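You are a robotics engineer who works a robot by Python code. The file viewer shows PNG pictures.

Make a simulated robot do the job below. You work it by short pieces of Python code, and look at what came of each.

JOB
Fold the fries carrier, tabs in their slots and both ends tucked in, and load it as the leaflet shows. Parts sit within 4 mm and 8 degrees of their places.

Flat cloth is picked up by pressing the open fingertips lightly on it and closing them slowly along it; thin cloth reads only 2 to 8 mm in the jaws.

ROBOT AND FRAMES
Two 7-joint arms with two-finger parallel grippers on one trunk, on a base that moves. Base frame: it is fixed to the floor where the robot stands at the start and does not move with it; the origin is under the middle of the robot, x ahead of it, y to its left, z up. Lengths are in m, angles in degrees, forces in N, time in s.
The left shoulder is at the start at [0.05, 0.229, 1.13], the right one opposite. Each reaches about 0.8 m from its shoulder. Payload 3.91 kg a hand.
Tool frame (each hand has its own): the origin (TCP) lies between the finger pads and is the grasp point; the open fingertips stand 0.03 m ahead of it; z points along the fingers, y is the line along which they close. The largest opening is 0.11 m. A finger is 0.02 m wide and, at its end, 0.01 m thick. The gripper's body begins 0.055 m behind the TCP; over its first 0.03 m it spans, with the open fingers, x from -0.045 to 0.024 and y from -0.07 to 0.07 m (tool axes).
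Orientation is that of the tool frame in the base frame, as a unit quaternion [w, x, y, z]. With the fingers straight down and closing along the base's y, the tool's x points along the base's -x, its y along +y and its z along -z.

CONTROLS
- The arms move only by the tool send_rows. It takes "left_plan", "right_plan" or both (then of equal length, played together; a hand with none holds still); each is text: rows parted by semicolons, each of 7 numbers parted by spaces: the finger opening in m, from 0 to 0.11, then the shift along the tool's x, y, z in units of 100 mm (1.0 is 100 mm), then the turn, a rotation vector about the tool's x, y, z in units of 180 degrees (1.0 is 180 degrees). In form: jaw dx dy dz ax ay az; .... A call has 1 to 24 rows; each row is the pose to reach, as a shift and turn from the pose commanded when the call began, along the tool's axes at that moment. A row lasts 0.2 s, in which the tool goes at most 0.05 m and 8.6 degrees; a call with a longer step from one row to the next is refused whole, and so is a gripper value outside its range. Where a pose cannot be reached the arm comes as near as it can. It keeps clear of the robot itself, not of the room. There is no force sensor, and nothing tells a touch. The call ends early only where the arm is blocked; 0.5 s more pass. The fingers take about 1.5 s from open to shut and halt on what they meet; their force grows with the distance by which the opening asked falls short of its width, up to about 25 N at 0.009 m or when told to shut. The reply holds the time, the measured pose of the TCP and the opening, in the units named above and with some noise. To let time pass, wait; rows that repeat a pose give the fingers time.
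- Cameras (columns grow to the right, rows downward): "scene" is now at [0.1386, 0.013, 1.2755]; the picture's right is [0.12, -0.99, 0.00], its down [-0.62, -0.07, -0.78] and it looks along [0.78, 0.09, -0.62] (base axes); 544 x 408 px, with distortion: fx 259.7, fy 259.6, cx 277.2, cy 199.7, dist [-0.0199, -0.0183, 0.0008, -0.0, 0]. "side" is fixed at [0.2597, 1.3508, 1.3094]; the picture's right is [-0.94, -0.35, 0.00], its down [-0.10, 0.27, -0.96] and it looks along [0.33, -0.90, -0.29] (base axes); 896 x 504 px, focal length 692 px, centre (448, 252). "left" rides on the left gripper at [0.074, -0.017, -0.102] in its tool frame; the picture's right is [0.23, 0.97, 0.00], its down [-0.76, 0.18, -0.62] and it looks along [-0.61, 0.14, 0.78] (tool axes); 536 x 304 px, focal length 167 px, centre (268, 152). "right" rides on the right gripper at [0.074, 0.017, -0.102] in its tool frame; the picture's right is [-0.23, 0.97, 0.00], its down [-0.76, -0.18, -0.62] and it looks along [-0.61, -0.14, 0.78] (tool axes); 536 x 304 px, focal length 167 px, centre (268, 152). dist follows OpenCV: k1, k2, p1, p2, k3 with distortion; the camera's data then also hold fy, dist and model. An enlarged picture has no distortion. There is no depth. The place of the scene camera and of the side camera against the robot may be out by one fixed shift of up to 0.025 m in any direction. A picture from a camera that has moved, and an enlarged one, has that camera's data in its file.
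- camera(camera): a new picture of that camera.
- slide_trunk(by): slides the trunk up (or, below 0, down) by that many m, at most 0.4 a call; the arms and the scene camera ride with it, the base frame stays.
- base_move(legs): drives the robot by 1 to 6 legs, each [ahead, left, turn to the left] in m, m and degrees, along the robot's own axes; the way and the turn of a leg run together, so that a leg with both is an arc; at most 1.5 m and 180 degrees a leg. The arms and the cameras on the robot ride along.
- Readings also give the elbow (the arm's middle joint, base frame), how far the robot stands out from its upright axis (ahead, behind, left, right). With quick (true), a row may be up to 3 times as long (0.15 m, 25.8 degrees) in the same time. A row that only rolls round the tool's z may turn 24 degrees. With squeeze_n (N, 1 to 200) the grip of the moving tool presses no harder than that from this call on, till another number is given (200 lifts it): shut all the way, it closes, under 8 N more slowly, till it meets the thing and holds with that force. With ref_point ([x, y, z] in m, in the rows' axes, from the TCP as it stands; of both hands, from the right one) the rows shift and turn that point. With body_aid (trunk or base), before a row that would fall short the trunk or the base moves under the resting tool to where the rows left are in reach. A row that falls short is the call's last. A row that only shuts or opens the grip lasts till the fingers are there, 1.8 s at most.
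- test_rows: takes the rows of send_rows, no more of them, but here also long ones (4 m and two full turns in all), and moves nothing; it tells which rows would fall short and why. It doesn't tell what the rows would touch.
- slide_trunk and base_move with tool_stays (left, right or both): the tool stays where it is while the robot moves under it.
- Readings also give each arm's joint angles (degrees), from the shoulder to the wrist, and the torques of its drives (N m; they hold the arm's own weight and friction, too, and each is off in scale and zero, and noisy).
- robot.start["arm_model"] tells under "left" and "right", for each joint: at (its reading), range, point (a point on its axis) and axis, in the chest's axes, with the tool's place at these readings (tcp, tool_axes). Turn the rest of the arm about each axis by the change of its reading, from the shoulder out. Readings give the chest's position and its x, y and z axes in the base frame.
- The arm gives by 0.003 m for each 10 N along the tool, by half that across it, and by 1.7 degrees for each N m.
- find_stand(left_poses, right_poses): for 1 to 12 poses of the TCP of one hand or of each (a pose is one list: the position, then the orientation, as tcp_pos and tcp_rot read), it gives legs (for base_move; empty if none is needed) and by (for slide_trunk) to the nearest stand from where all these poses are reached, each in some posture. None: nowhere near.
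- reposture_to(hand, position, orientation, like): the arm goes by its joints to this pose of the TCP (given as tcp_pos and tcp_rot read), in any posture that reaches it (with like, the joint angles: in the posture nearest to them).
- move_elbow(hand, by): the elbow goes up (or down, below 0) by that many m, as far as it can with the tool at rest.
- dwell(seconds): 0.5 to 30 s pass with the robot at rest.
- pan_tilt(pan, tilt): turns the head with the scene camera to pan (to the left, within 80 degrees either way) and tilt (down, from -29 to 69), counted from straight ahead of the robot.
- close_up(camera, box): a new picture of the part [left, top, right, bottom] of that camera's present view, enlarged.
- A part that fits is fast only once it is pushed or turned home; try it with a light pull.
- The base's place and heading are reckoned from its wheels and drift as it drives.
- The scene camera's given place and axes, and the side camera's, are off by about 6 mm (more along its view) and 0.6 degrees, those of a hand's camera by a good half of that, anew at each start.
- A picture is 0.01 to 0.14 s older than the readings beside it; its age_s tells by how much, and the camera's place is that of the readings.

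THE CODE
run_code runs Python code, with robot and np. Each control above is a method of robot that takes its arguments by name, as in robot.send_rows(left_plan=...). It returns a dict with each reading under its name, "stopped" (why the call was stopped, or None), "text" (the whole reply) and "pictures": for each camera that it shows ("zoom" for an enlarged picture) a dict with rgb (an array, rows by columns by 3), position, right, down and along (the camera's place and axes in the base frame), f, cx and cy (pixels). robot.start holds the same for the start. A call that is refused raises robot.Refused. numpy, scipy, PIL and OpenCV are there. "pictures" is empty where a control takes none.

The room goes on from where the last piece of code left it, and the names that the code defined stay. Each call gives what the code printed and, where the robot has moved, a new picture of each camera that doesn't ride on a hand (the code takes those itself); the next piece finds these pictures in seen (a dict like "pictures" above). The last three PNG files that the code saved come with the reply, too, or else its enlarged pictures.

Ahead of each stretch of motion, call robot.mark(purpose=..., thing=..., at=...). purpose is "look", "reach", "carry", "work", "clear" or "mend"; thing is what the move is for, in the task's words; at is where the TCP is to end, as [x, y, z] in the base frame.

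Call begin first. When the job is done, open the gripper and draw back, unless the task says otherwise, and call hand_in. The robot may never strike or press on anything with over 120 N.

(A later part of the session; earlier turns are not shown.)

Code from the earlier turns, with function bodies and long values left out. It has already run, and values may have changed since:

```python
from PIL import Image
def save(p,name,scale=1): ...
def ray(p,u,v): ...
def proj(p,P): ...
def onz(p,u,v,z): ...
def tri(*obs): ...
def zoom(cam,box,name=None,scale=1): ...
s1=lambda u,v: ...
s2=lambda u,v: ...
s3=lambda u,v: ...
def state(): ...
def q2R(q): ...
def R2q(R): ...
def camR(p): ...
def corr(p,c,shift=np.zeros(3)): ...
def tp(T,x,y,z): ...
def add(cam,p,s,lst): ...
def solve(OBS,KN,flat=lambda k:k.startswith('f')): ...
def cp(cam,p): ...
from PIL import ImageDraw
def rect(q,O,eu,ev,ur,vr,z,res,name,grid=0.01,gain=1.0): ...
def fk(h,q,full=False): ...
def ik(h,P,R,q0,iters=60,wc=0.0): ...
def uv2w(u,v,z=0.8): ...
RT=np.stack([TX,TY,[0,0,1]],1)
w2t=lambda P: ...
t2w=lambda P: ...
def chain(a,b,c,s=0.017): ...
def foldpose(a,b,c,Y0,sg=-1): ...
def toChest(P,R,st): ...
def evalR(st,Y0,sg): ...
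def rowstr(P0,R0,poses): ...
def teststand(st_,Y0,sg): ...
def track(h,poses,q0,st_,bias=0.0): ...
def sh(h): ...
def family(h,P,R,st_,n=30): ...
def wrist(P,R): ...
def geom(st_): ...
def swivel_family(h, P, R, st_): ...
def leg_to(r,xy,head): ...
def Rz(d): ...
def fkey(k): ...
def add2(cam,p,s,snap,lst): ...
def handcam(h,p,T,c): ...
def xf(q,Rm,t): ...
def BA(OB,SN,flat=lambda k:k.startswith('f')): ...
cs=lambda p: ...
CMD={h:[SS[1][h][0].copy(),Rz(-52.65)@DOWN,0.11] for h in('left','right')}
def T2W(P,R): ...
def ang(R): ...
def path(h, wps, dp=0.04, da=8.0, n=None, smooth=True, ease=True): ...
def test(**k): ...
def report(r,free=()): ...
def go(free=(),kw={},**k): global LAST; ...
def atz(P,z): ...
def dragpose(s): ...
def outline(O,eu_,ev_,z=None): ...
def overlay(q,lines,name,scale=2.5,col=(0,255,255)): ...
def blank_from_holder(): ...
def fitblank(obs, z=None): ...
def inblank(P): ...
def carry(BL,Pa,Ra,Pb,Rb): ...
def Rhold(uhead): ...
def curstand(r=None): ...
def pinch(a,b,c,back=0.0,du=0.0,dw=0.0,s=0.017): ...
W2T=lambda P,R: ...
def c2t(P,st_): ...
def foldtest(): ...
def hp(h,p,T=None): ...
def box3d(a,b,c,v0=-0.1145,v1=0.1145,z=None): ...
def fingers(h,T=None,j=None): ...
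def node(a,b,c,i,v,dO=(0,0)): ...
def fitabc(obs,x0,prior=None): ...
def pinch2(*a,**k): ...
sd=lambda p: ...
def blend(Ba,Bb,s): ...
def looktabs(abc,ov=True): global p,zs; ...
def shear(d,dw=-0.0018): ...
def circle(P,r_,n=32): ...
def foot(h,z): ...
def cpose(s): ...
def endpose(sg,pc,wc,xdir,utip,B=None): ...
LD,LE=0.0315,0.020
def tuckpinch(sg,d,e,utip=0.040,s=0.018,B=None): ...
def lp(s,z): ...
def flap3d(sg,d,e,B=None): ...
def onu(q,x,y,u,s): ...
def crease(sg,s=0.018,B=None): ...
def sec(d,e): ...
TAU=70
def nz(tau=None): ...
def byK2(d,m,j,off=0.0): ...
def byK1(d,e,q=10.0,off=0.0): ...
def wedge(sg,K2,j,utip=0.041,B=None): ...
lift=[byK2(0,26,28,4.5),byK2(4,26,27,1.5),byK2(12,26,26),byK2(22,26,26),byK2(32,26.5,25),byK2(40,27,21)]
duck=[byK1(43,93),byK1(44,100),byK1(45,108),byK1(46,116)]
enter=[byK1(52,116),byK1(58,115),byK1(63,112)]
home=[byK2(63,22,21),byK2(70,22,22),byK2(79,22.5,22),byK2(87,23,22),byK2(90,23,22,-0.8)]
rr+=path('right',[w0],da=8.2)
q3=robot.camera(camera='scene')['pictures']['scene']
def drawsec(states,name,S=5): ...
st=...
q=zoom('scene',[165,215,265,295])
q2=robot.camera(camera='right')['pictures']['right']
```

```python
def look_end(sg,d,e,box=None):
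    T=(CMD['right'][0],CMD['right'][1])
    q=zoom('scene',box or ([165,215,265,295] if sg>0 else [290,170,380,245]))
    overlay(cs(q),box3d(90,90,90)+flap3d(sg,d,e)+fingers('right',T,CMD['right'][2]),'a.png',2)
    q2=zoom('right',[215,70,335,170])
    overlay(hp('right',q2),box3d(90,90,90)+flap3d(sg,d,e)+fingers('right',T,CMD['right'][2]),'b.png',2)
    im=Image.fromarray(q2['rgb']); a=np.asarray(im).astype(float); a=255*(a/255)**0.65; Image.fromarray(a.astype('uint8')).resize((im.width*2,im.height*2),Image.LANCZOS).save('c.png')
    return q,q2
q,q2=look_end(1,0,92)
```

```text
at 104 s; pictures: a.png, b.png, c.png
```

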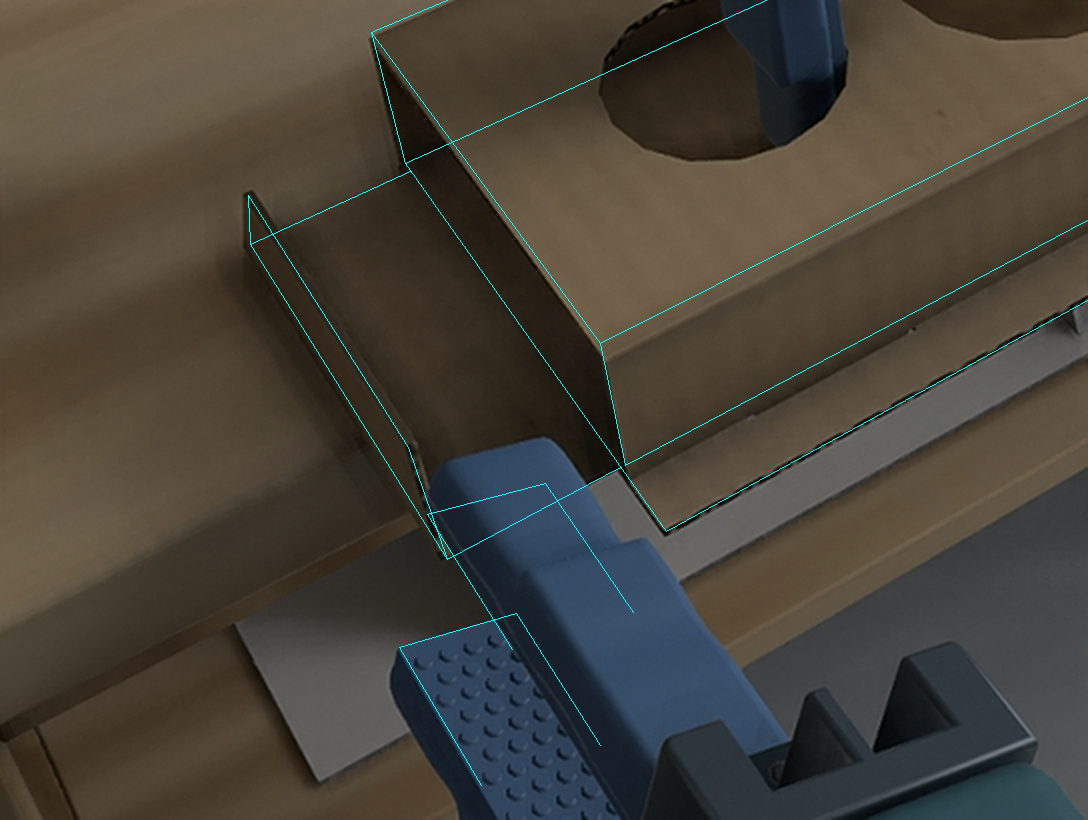

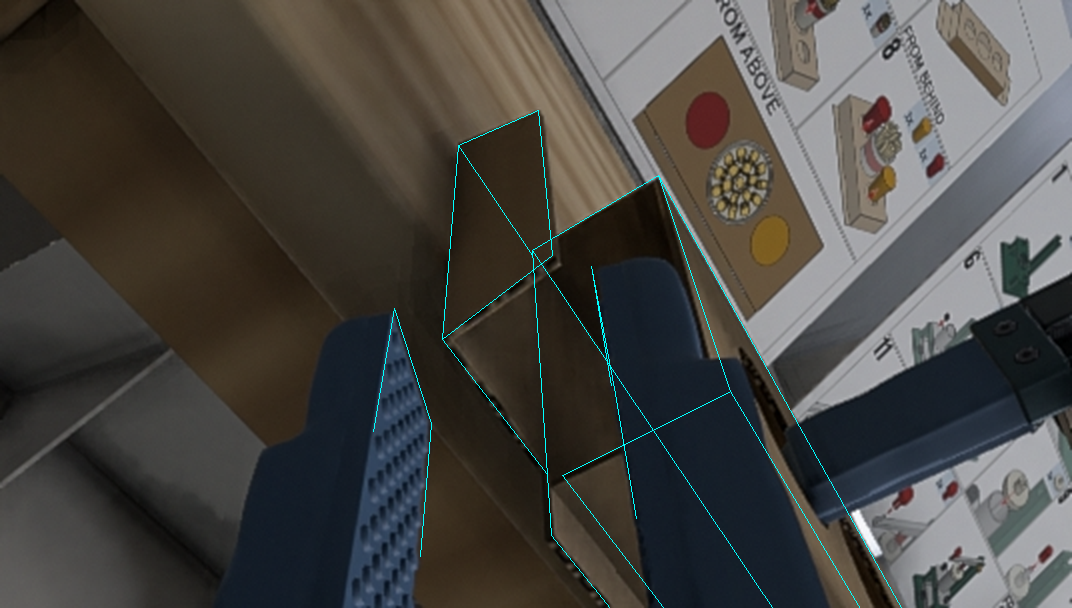

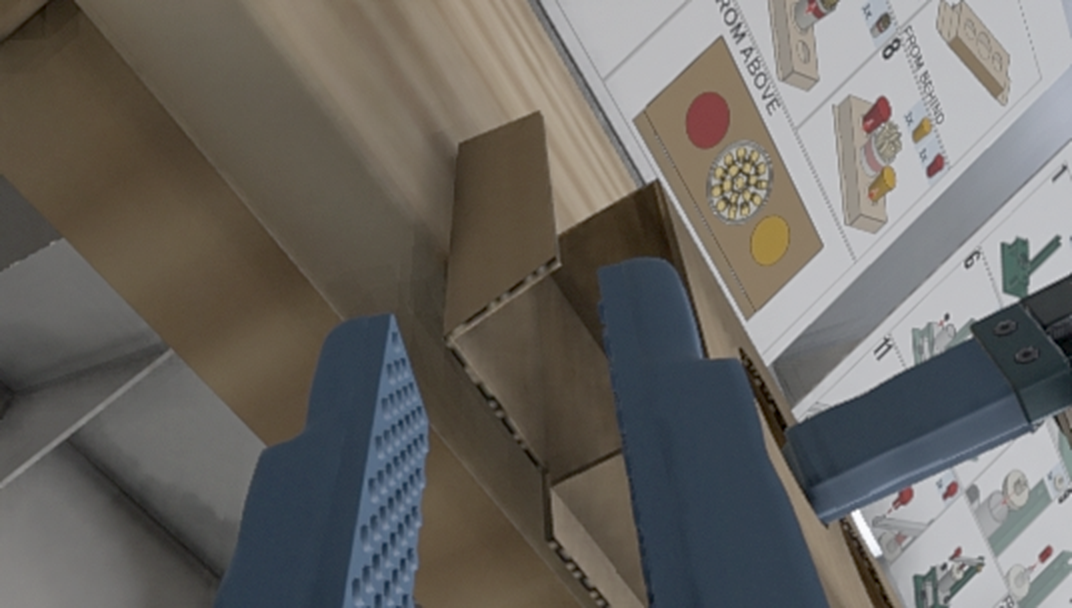

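```python
robot.mark(purpose='work',thing='left end flap of the fries carrier',at=[float(x) for x in wedge(1,*duck[-1])[1]])
rows=[wedge(1,*lift[0],utip=u_) for u_ in (0.018,0.034,0.041)]+[wedge(1,*x) for x in lift[1:]]
# one smooth closing of the jaws to the final value while the hand goes on
jf=duck[-1][1]
rows+=[wedge(1,duck[0][0],16.5)]+[wedge(1,K,jf) for K,j in duck[1:]]+[wedge(1,*duck[-1])]
for j,P,R in rows: print(round(j,4),np.round(w2t(P),4))
r=go(right=rows)
q,q2=look_end(1,46,116)
```

```text
0.028 [-0.0598  0.1741  0.8122]
0.028 [-0.0438  0.1741  0.8122]
0.028 [-0.0368  0.1741  0.8122]
0.027 [-0.0368  0.1744  0.8165]
0.026 [-0.0368  0.174   0.8212]
0.026 [-0.0368  0.1729  0.8255]
0.025 [-0.0368  0.1715  0.8294]
0.021 [-0.0368  0.1705  0.8309]
0.0165 [-0.0368  0.1705  0.83  ]
0.0113 [-0.0368  0.17    0.8269]
0.0113 [-0.0368  0.1687  0.8262]
0.0113 [-0.0368  0.1674  0.8255]
0.0113 [-0.0368  0.1674  0.8255]
left at [0.0106 0.0294 0.8352] err mm [-0.9 -0.6  5.2] deg [-0.46 -0.04  0.26] open 0.0931 q [108.9, 22.8, -114.7, 86.8, 108.9, -74.3, 101.1] tq [12.28, 0.2, 3.49, -0.17, 0.15, -0.02, -0.02]
right at [-0.0368  0.1695  0.8262] err mm [-0.   2.   0.7] deg [ 0.06 -0.14  0.03] open 0.0147 q [22.3, 6.1, -70.8, 112.8, 142.8, 41.8, -15.2] tq [7.13, -4.09, 2.58, 6.87, -0.74, -0.51, -0.09]
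t 108.5 chest [0.1647, 0.6609, 1.0111] stopped None ["right joints allow a turn about the tool's z of: [30.0, -230.0]"]
at 109 s; pictures: scene, side, a.png, b.png, c.png
```

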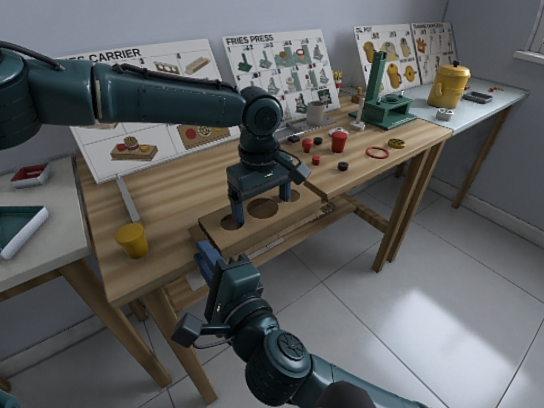

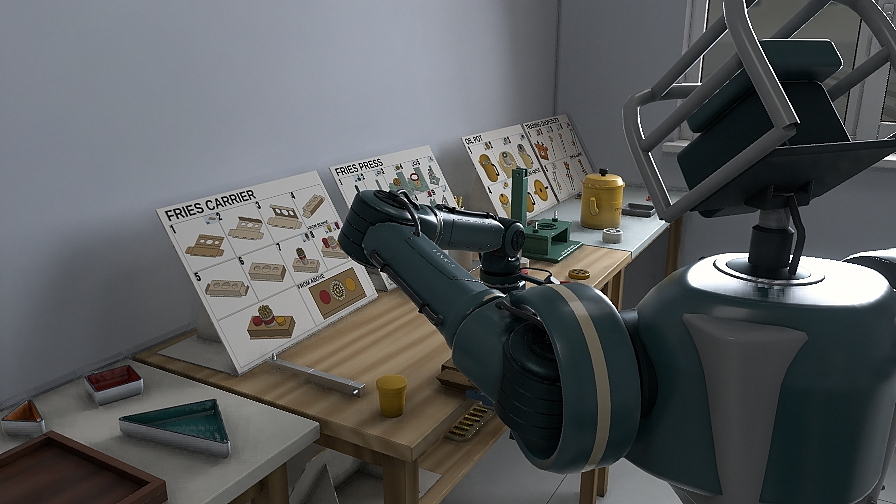

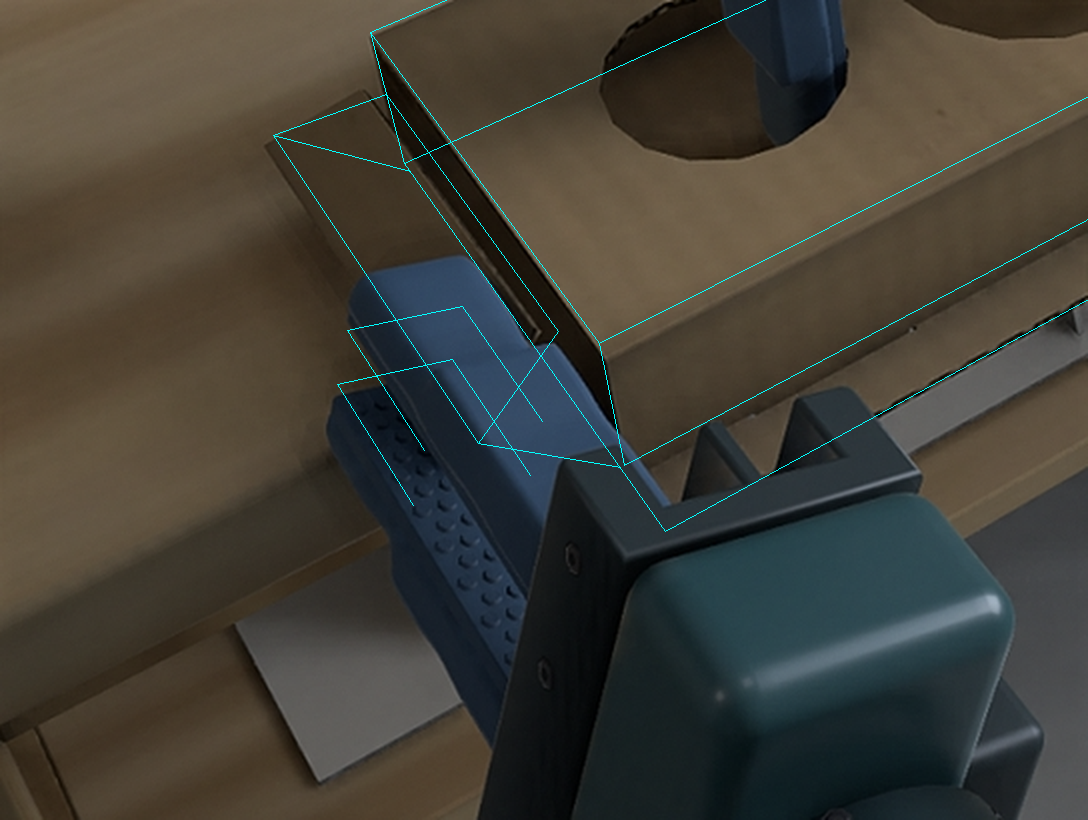

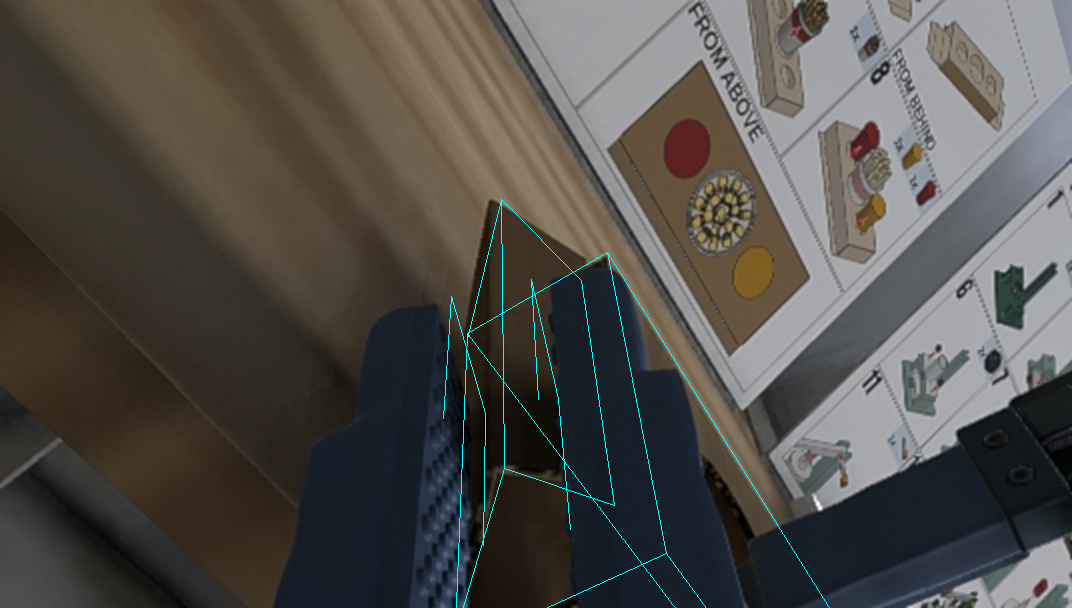

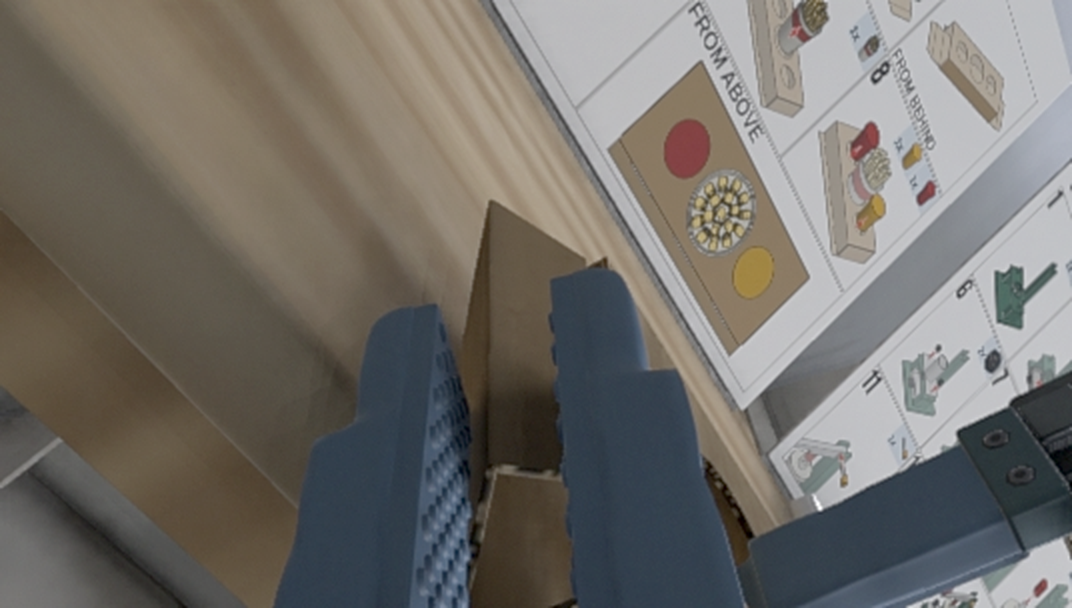

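```python
from scipy.optimize import least_squares
def fitde(sg,obs,x0=(45,105)):
    # obs: (cam, idx, (u,v)); idx 1 near E,2 near tip,3 far tip,4 far E
    def res(x):
        F=flap3d(sg,x[0],x[1])[0]
        return np.concatenate([(proj(c,F[[i]])[0]-np.array(uv)) for c,i,uv in obs])
    s=least_squares(res,x0); *_,E_,T_=sec(*s.x)
    print('d,e',s.x.round(1),'E',E_.round(1),'tip',T_.round(1),'res',s.fun.round(1)); return s.x
a=cs(q); b=hp('right',q2)
fitde(1,[(a,4,(265/2,147/2)),(a,3,(364/2,90/2)),(a,2,(543/2,340/2))])
fitde(1,[(a,4,(265/2,147/2)),(a,3,(364/2,90/2)),(a,2,(543/2,340/2)),(b,4,(491/2,200/2)),(b,1,(494/2,469/2))])
qs=zoom('side',[425,345,505,425],'a.png',2)
print(robot.dwell.__doc__ if hasattr(robot,'dwell') else '')
```

```text
d,e [ 41.2 110. ] E [-23.7  20.7] tip [-6.2 30.4] res [ 0.7 -0.1  1.9  3.  -2.2 -2.6]
d,e [ 42.2 109.1] E [-23.3  21.2] tip [-5.8 30.8] res [ 1.4 -1.3  2.7  1.8 -1.3 -3.9 -0.  -1.4 -2.7 -1.5]
None
at 109 s; pictures: a.png
```

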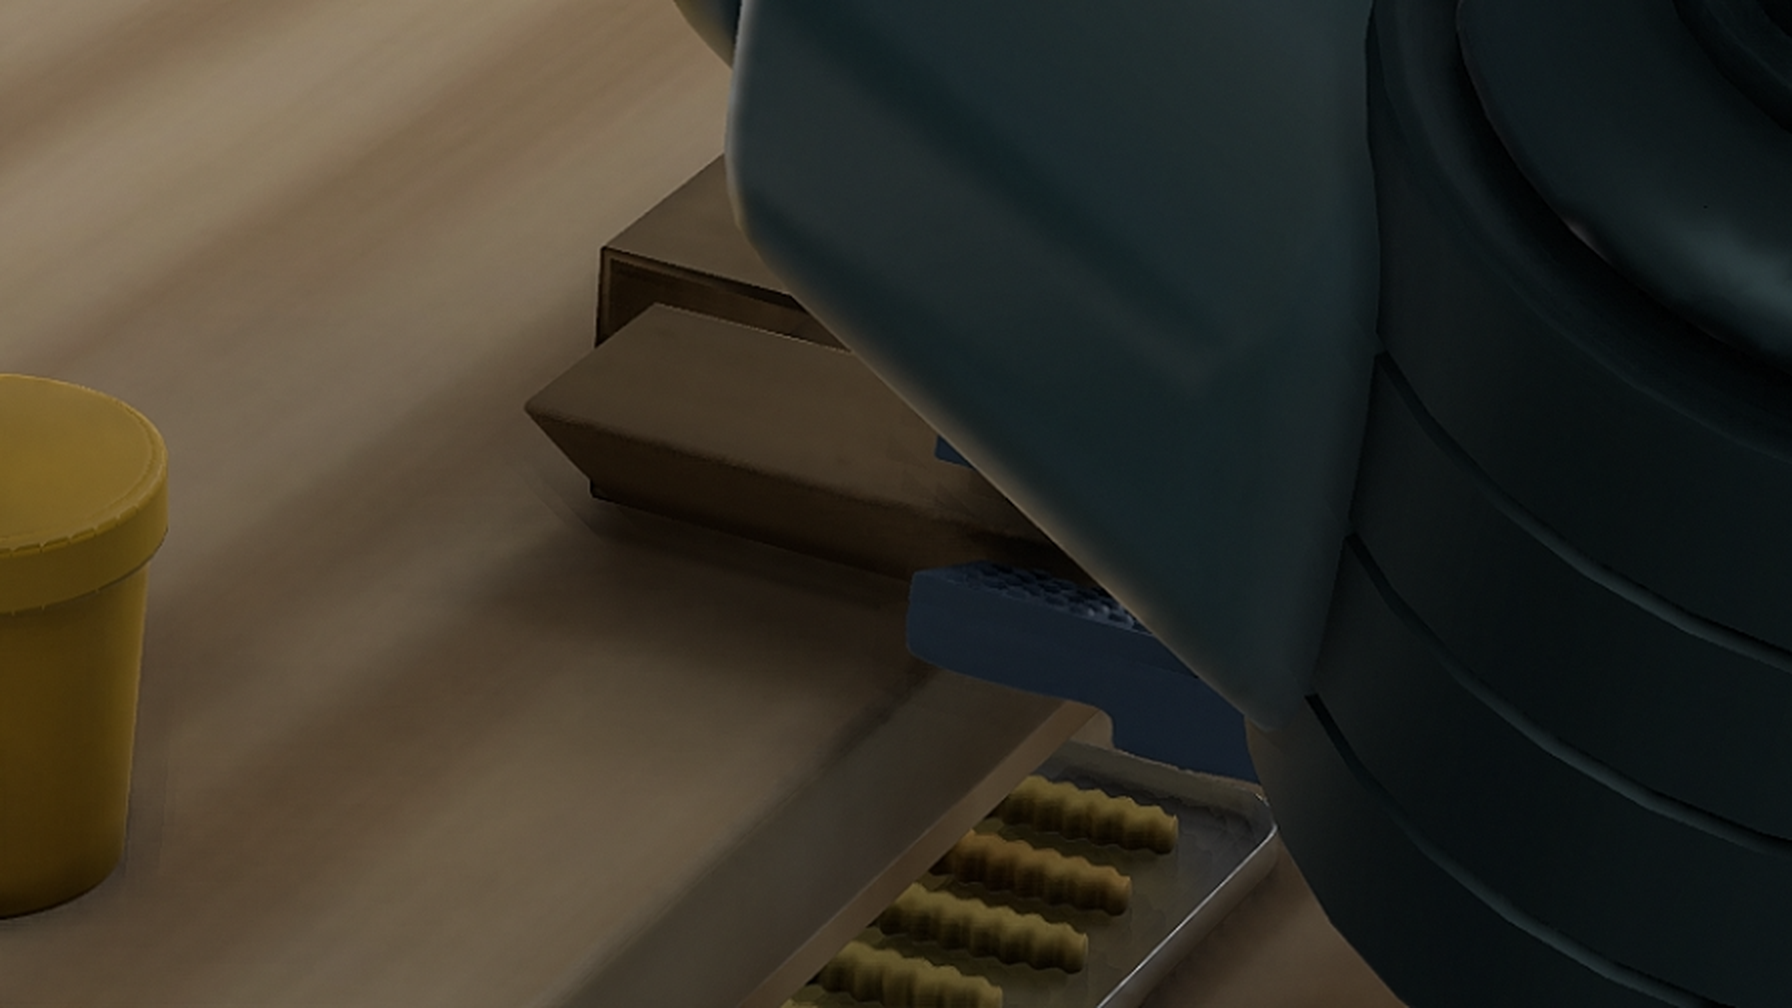

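```python
from scipy.optimize import brentq
def byJ(d,e,j):
    q_=brentq(lambda q_:byK1(d,e,q_)[1]-j,3,19.5); K2,_=byK1(d,e,q_); return K2,q_
JA=11.3; GIVE=3.4
ent=[]
for d,e in [(44,116),(47,116),(51,114.5),(55,112.5),(59,110.5)]:
    K2,q_=byJ(d,e,JA); *_,E_,T_=sec(d,e); print(d,e,'K2',K2.round(1),'K1',(K2+nz()[0]*JA).round(1),'q',round(q_,1),'tip',T_.round(1))
    ent.append(K2)
def wj(sg,K2,j,jc,**k):
    _,P,R=wedge(sg,K2,j,**k); return (jc/1000,P,R)
robot.mark(purpose='work',thing='left end flap of the fries carrier',at=[float(x) for x in wedge(1,ent[-1],JA)[1]])
rows=[wj(1,K,JA,JA-GIVE) for K in [ent[0],ent[0]+(ent[1]-ent[0])*0.4]+ent[1:]]
r=go(right=rows)
q,q2=look_end(1,59,110.5)
qs=zoom('side',[425,345,505,425]); overlay(sd(qs),flap3d(1,59,110.5),'c.png',1.5)
```

```text
44 116 K2 [-17.2  15.5] K1 [-13.3  26.1] q 10.2 tip [-3.9 28.7]
47 116 K2 [-16.1  16.1] K1 [-12.2  26.7] q 9.9 tip [-2.4 28.9]
51 114.5 K2 [-14.8  17. ] K1 [-10.9  27.6] q 9.4 tip [-0.5 29.5]
55 112.5 K2 [-13.5  17.9] K1 [-9.6 28.5] q 8.8 tip [ 1.5 30.1]
59 110.5 K2 [-12.1  18.7] K1 [-8.3 29.3] q 8.2 tip [ 3.4 30.6]
left at [0.0107 0.0294 0.8352] err mm [-0.8 -0.6  5.2] deg [-0.46 -0.04  0.26] open 0.0931 q [108.9, 22.8, -114.7, 86.7, 108.9, -74.3, 101.1] tq [12.23, -0.18, 3.29, -0.64, 0.35, -0.27, 0.01]
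right at [-0.0352  0.1641  0.8295] err mm [1.6 0.9 1.2] deg [ 0.05 -0.05  0.17] open 0.0088 q [23.2, 6.6, -70.5, 113.2, 144.2, 41.9, -15.4] tq [7.54, -3.91, 3.17, 6.65, -0.87, -0.51, -0.09]
t 110.8 chest [0.1647, 0.6609, 1.0111] stopped None ["right joints allow a turn about the tool's z of: [30.0, -230.0]"]
at 111 s; pictures: scene, side, a.png, b.png, c.png
```

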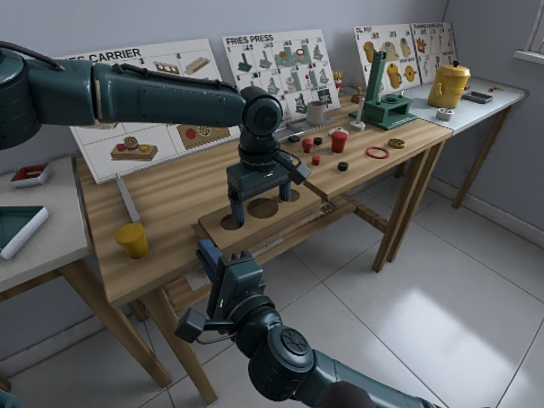

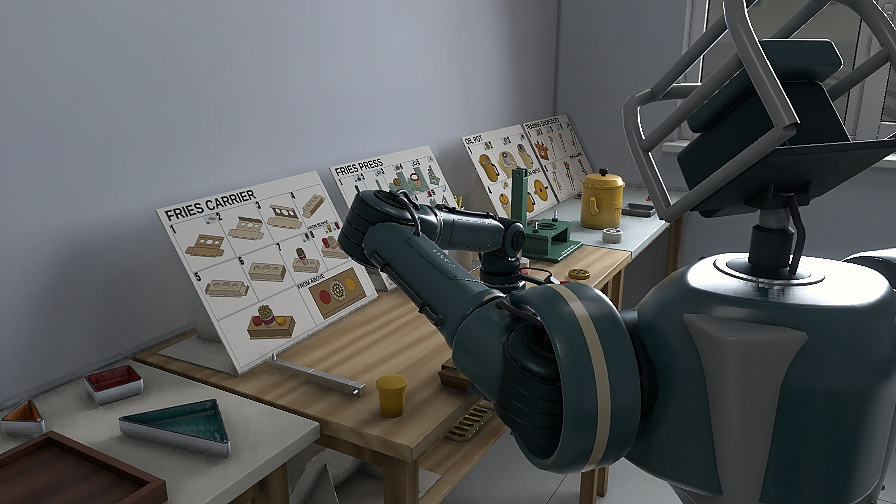

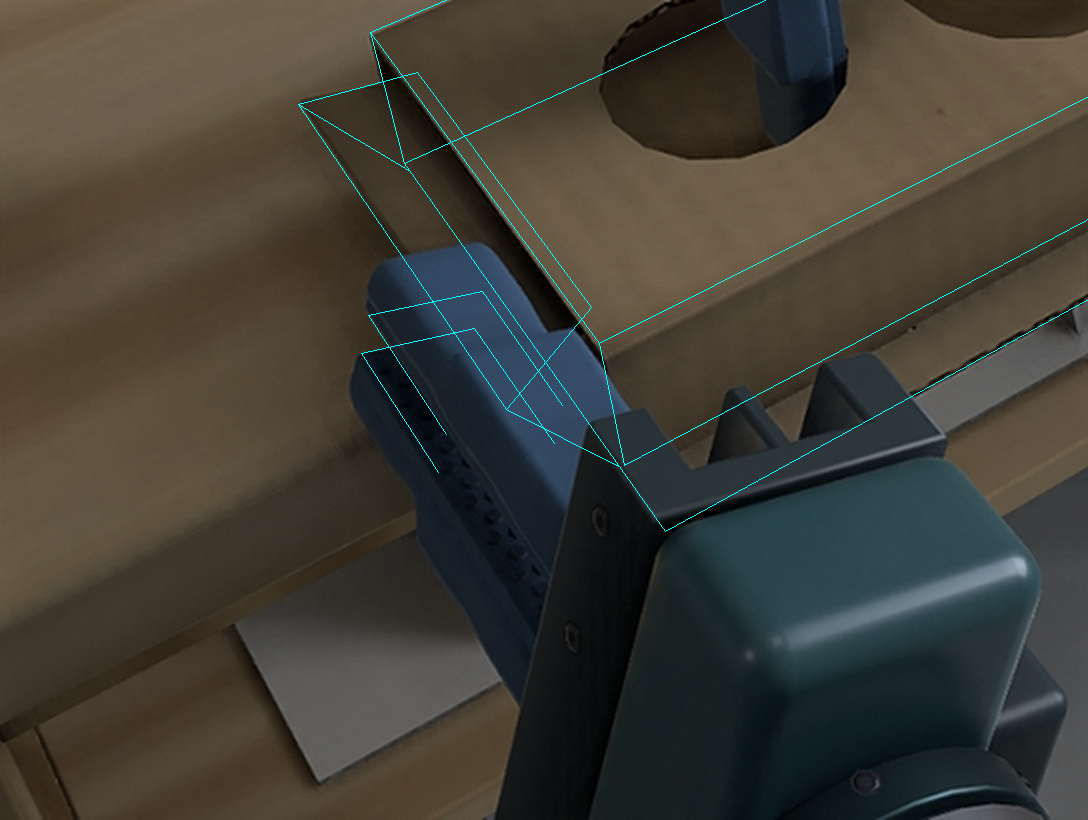

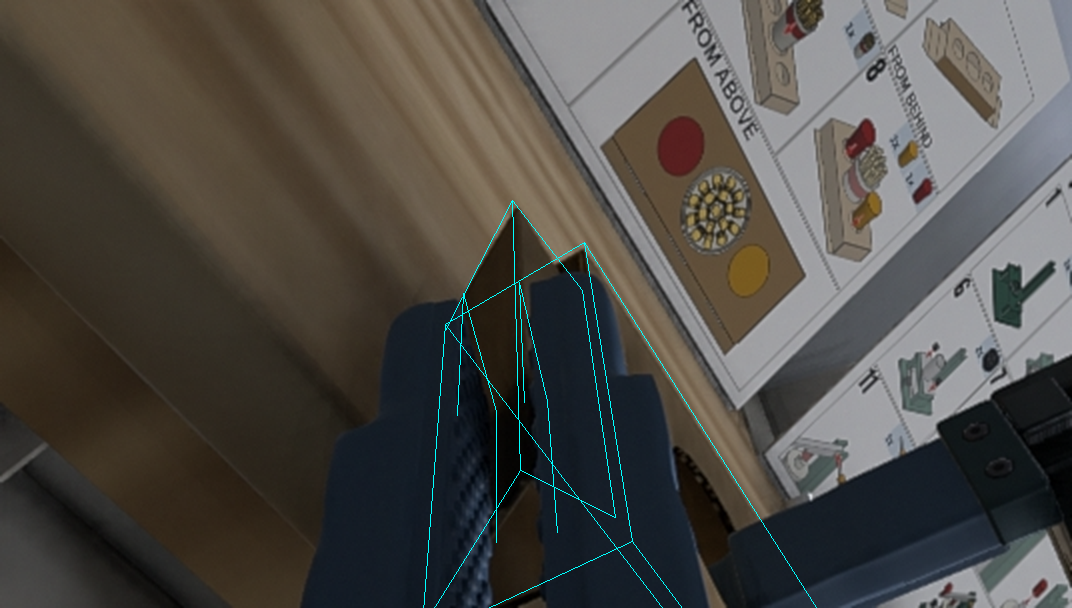

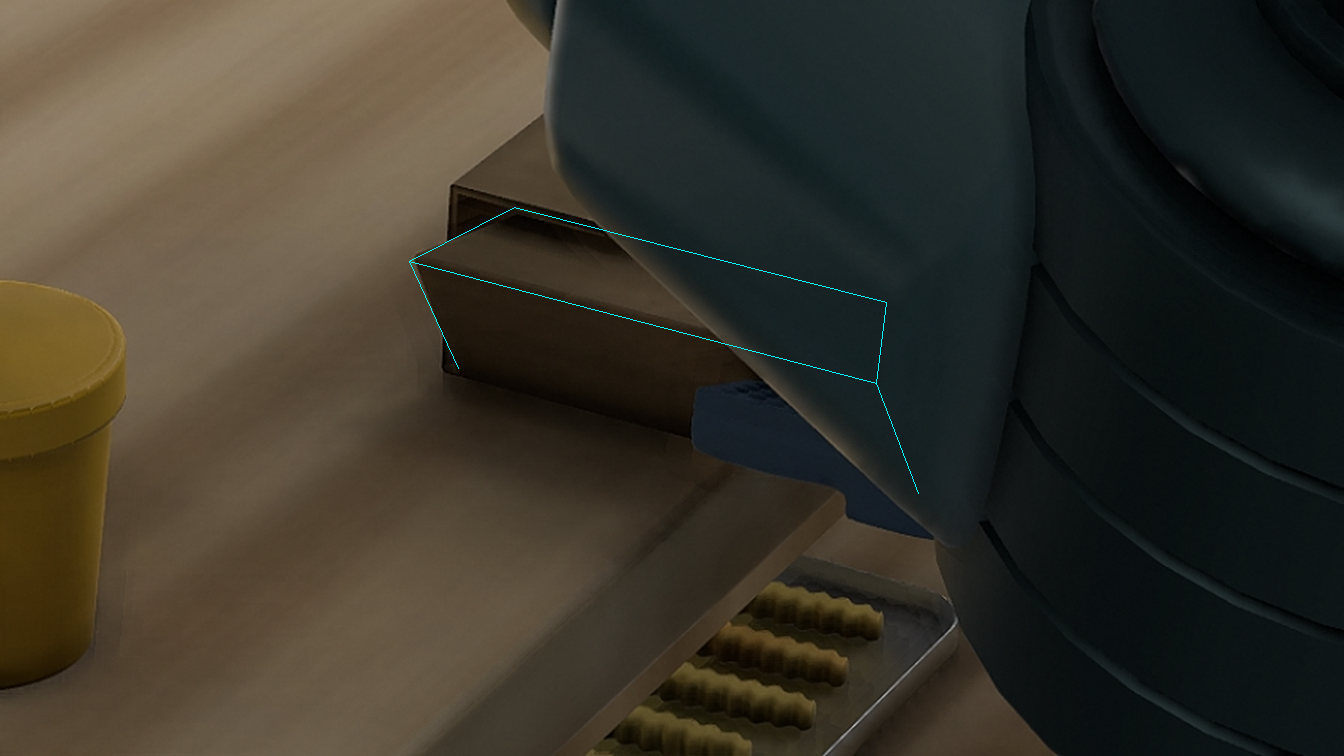

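```python
HOME2=[((-10.9,21.6),8.8,7.9),((-9.8,22.2),12,12),((-8.4,22.4),16,16),((-6.3,22.6),20,20),((-3.8,23),20,20),((-1.5,23),20,20),((0,23),20,20)]
rows=[wj(1,np.array(K),j,jc) for K,j,jc in HOME2]
robot.mark(purpose='work',thing='left end flap of the fries carrier',at=[float(x) for x in rows[-1][1]])
r=go(right=rows)
q,q2=look_end(1,90,90)
qs=zoom('side',[425,345,505,425]); overlay(sd(qs),flap3d(1,90,90),'c.png',1.5)
```

```text
left at [0.0106 0.0292 0.8352] err mm [-0.9 -0.8  5.2] deg [-0.46 -0.04  0.38] open 0.0931 q [108.9, 22.7, -114.7, 86.7, 108.9, -74.3, 101.1] tq [12.87, -0.12, 2.76, -0.04, 0.27, -0.31, 0.08]
right at [-0.0358  0.153   0.8381] err mm [1.  3.5 1.4] deg [ 0.36 -0.2   0.19] open 0.0203 q [24.8, 7.9, -69.6, 114.6, 147.0, 42.4, -16.0] tq [8.09, -1.88, 4.81, 5.72, -1.04, 0.07, -0.06]
t 112.4 chest [0.1648, 0.661, 1.0111] stopped None ["right joints allow a turn about the tool's z of: [40.0, -240.0]"]
at 113 s; pictures: scene, side, a.png, b.png, c.png
```

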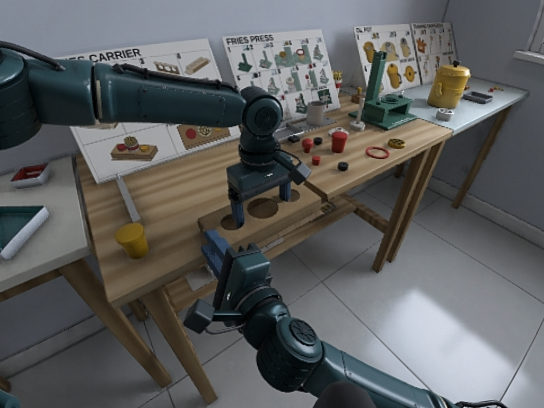

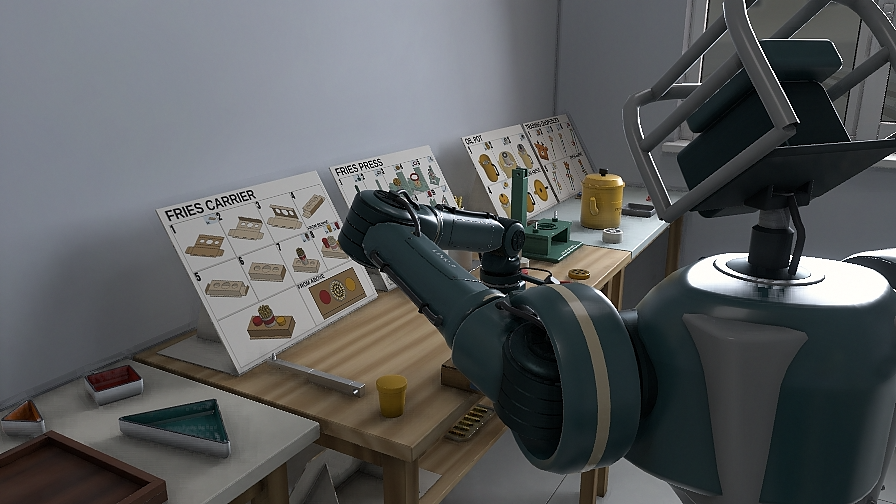

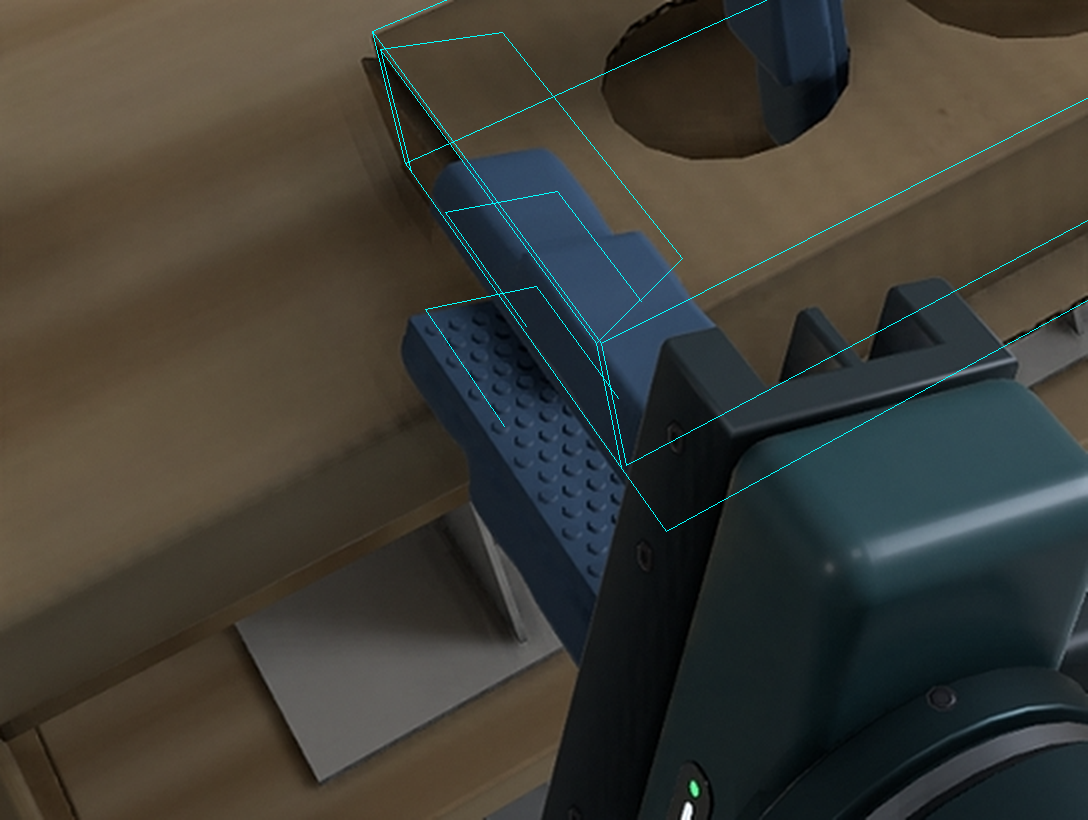

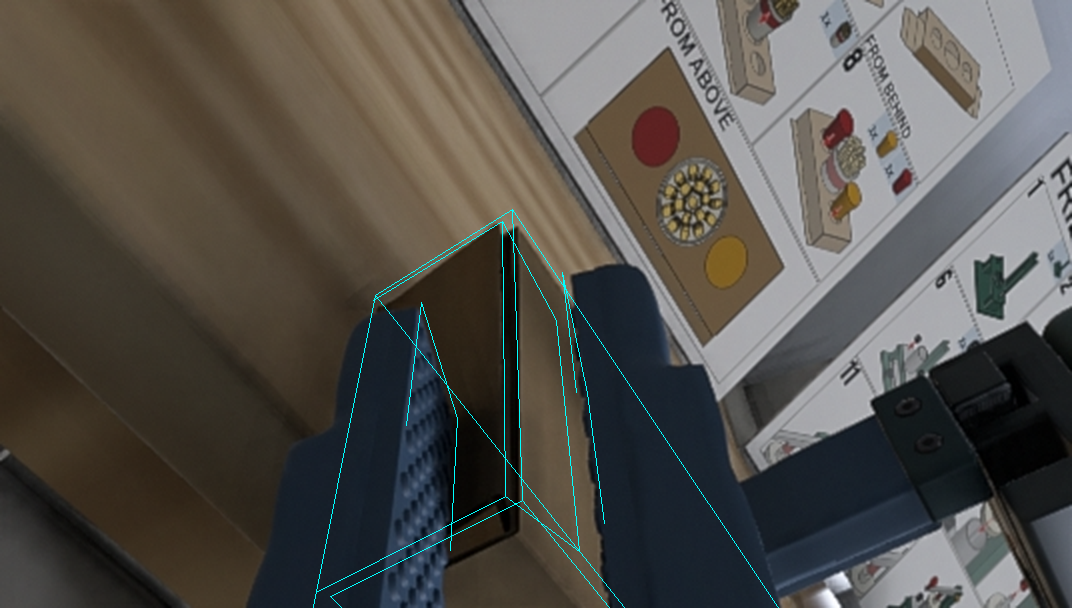

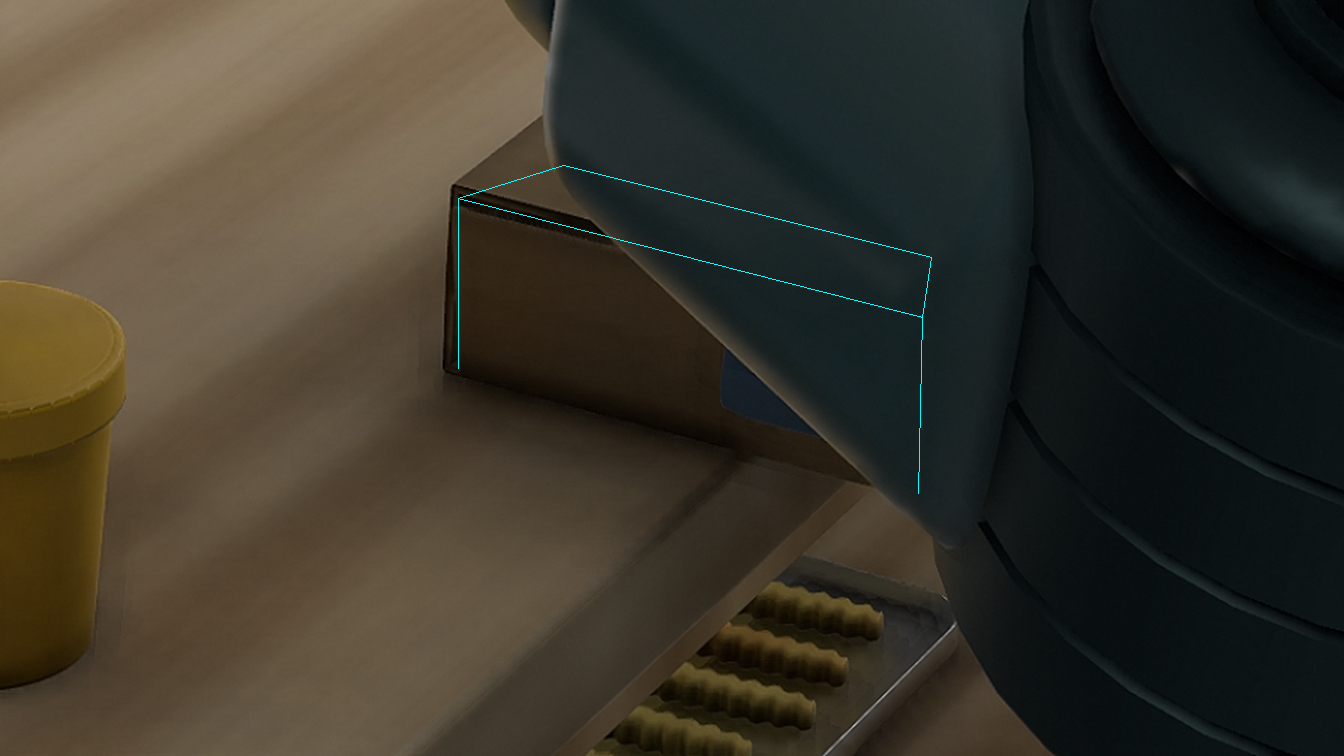

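```python
q=zoom('scene',[190,215,220,240],'a.png',2)
overlay(cs(q),box3d(90,90,90)+flap3d(1,85,95),'b.png',2)
a=np.asarray(q['rgb']).astype(float); Image.fromarray((255*(a/255)**0.6).astype('uint8')).resize((q['rgb'].shape[1]*2,q['rgb'].shape[0]*2),Image.LANCZOS).save('a.png')
qs=zoom('side',[438,358,468,388]); a=np.asarray(qs['rgb']).astype(float); Image.fromarray((255*(a/255)**0.5).astype('uint8')).save('c.png')
```

```text
at 113 s; pictures: b.png, a.png, c.png
```

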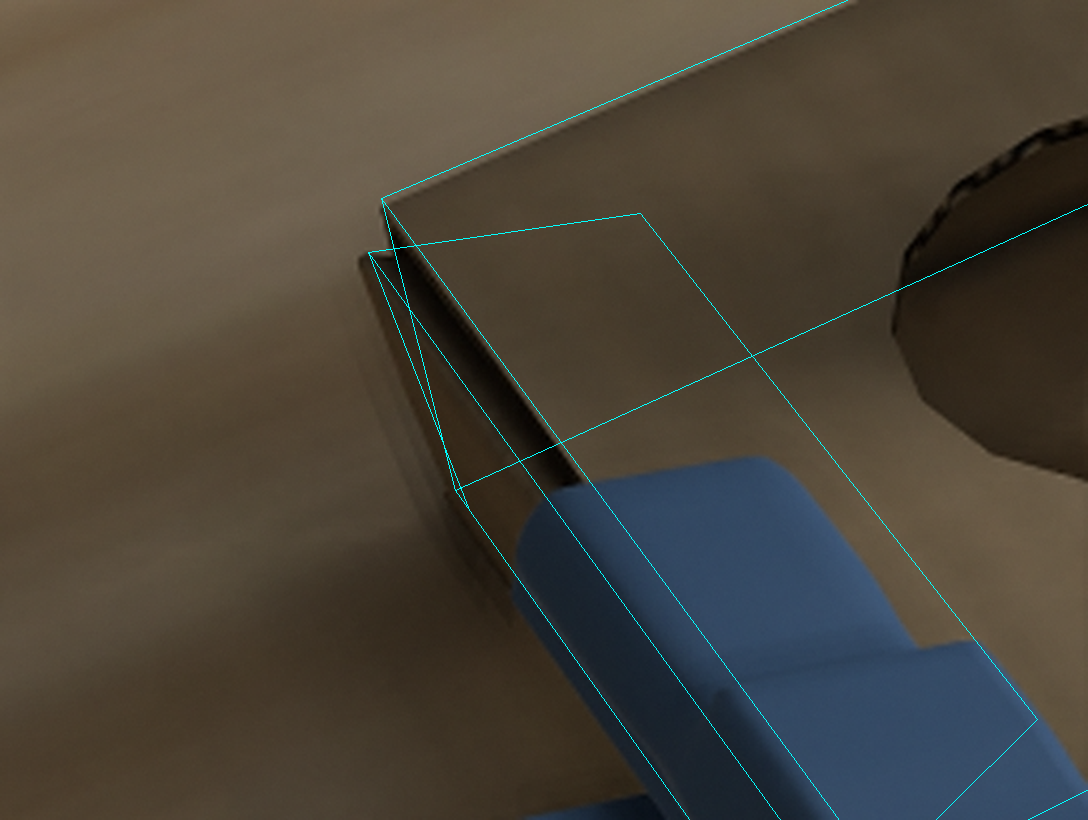

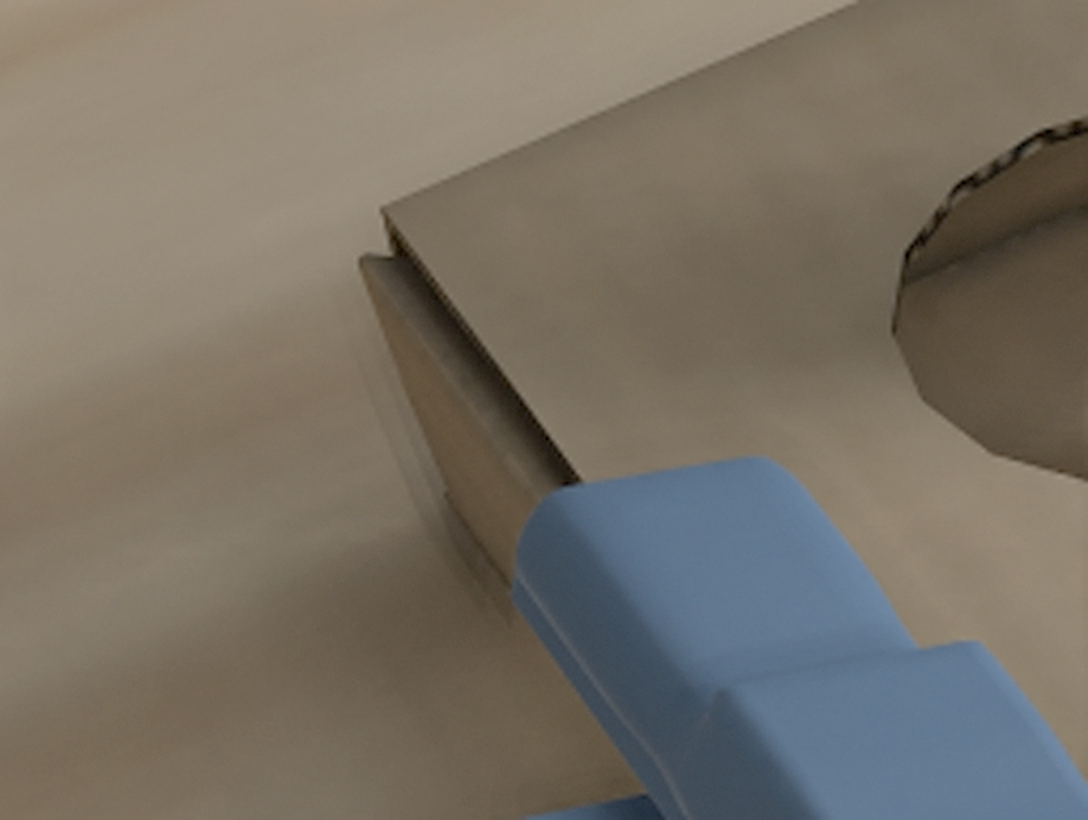

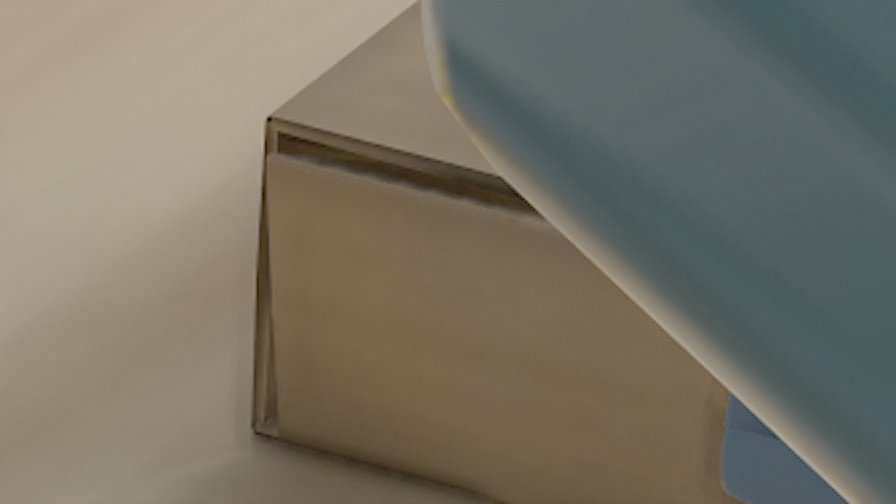

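```python
rows=[wj(1,np.array(K),20,20) for K in ((1.3,23),(2.6,23))]
r=go(right=rows)
q=zoom('scene',[190,215,220,240])
overlay(cs(q),box3d(90,90,90)+flap3d(1,85,95),'b.png',2)
def gam(p,name,g=0.55,s=1):
    a=np.asarray(p['rgb']).astype(float); Image.fromarray((255*(a/255)**g).astype('uint8')).resize((int(a.shape[1]*s),int(a.shape[0]*s)),Image.LANCZOS).save(name)
gam(q,'a.png',0.6,2)
qs=zoom('side',[438,358,468,388]); gam(qs,'c.png',0.5)
```

```text
left at [0.0107 0.0289 0.8352] err mm [-0.8 -1.1  5.2] deg [-0.46 -0.04  0.38] open 0.0931 q [108.9, 22.6, -114.7, 86.6, 108.9, -74.2, 101.2] tq [12.53, 0.54, 3.34, 0.02, 0.32, -0.46, 0.0]
right at [-0.0353  0.1525  0.837 ] err mm [1.5 5.6 0.3] deg [ 0.54 -0.16  0.37] open 0.0206 q [25.0, 8.2, -69.5, 114.7, 147.3, 42.1, -15.9] tq [8.65, -0.85, 5.9, 5.61, -1.28, 0.46, -0.15]
t 113.1 chest [0.1648, 0.661, 1.0111] stopped None ["right joints allow a turn about the tool's z of: [40.0, -240.0]"]
at 113 s; pictures: scene, side, b.png, a.png, c.png
```

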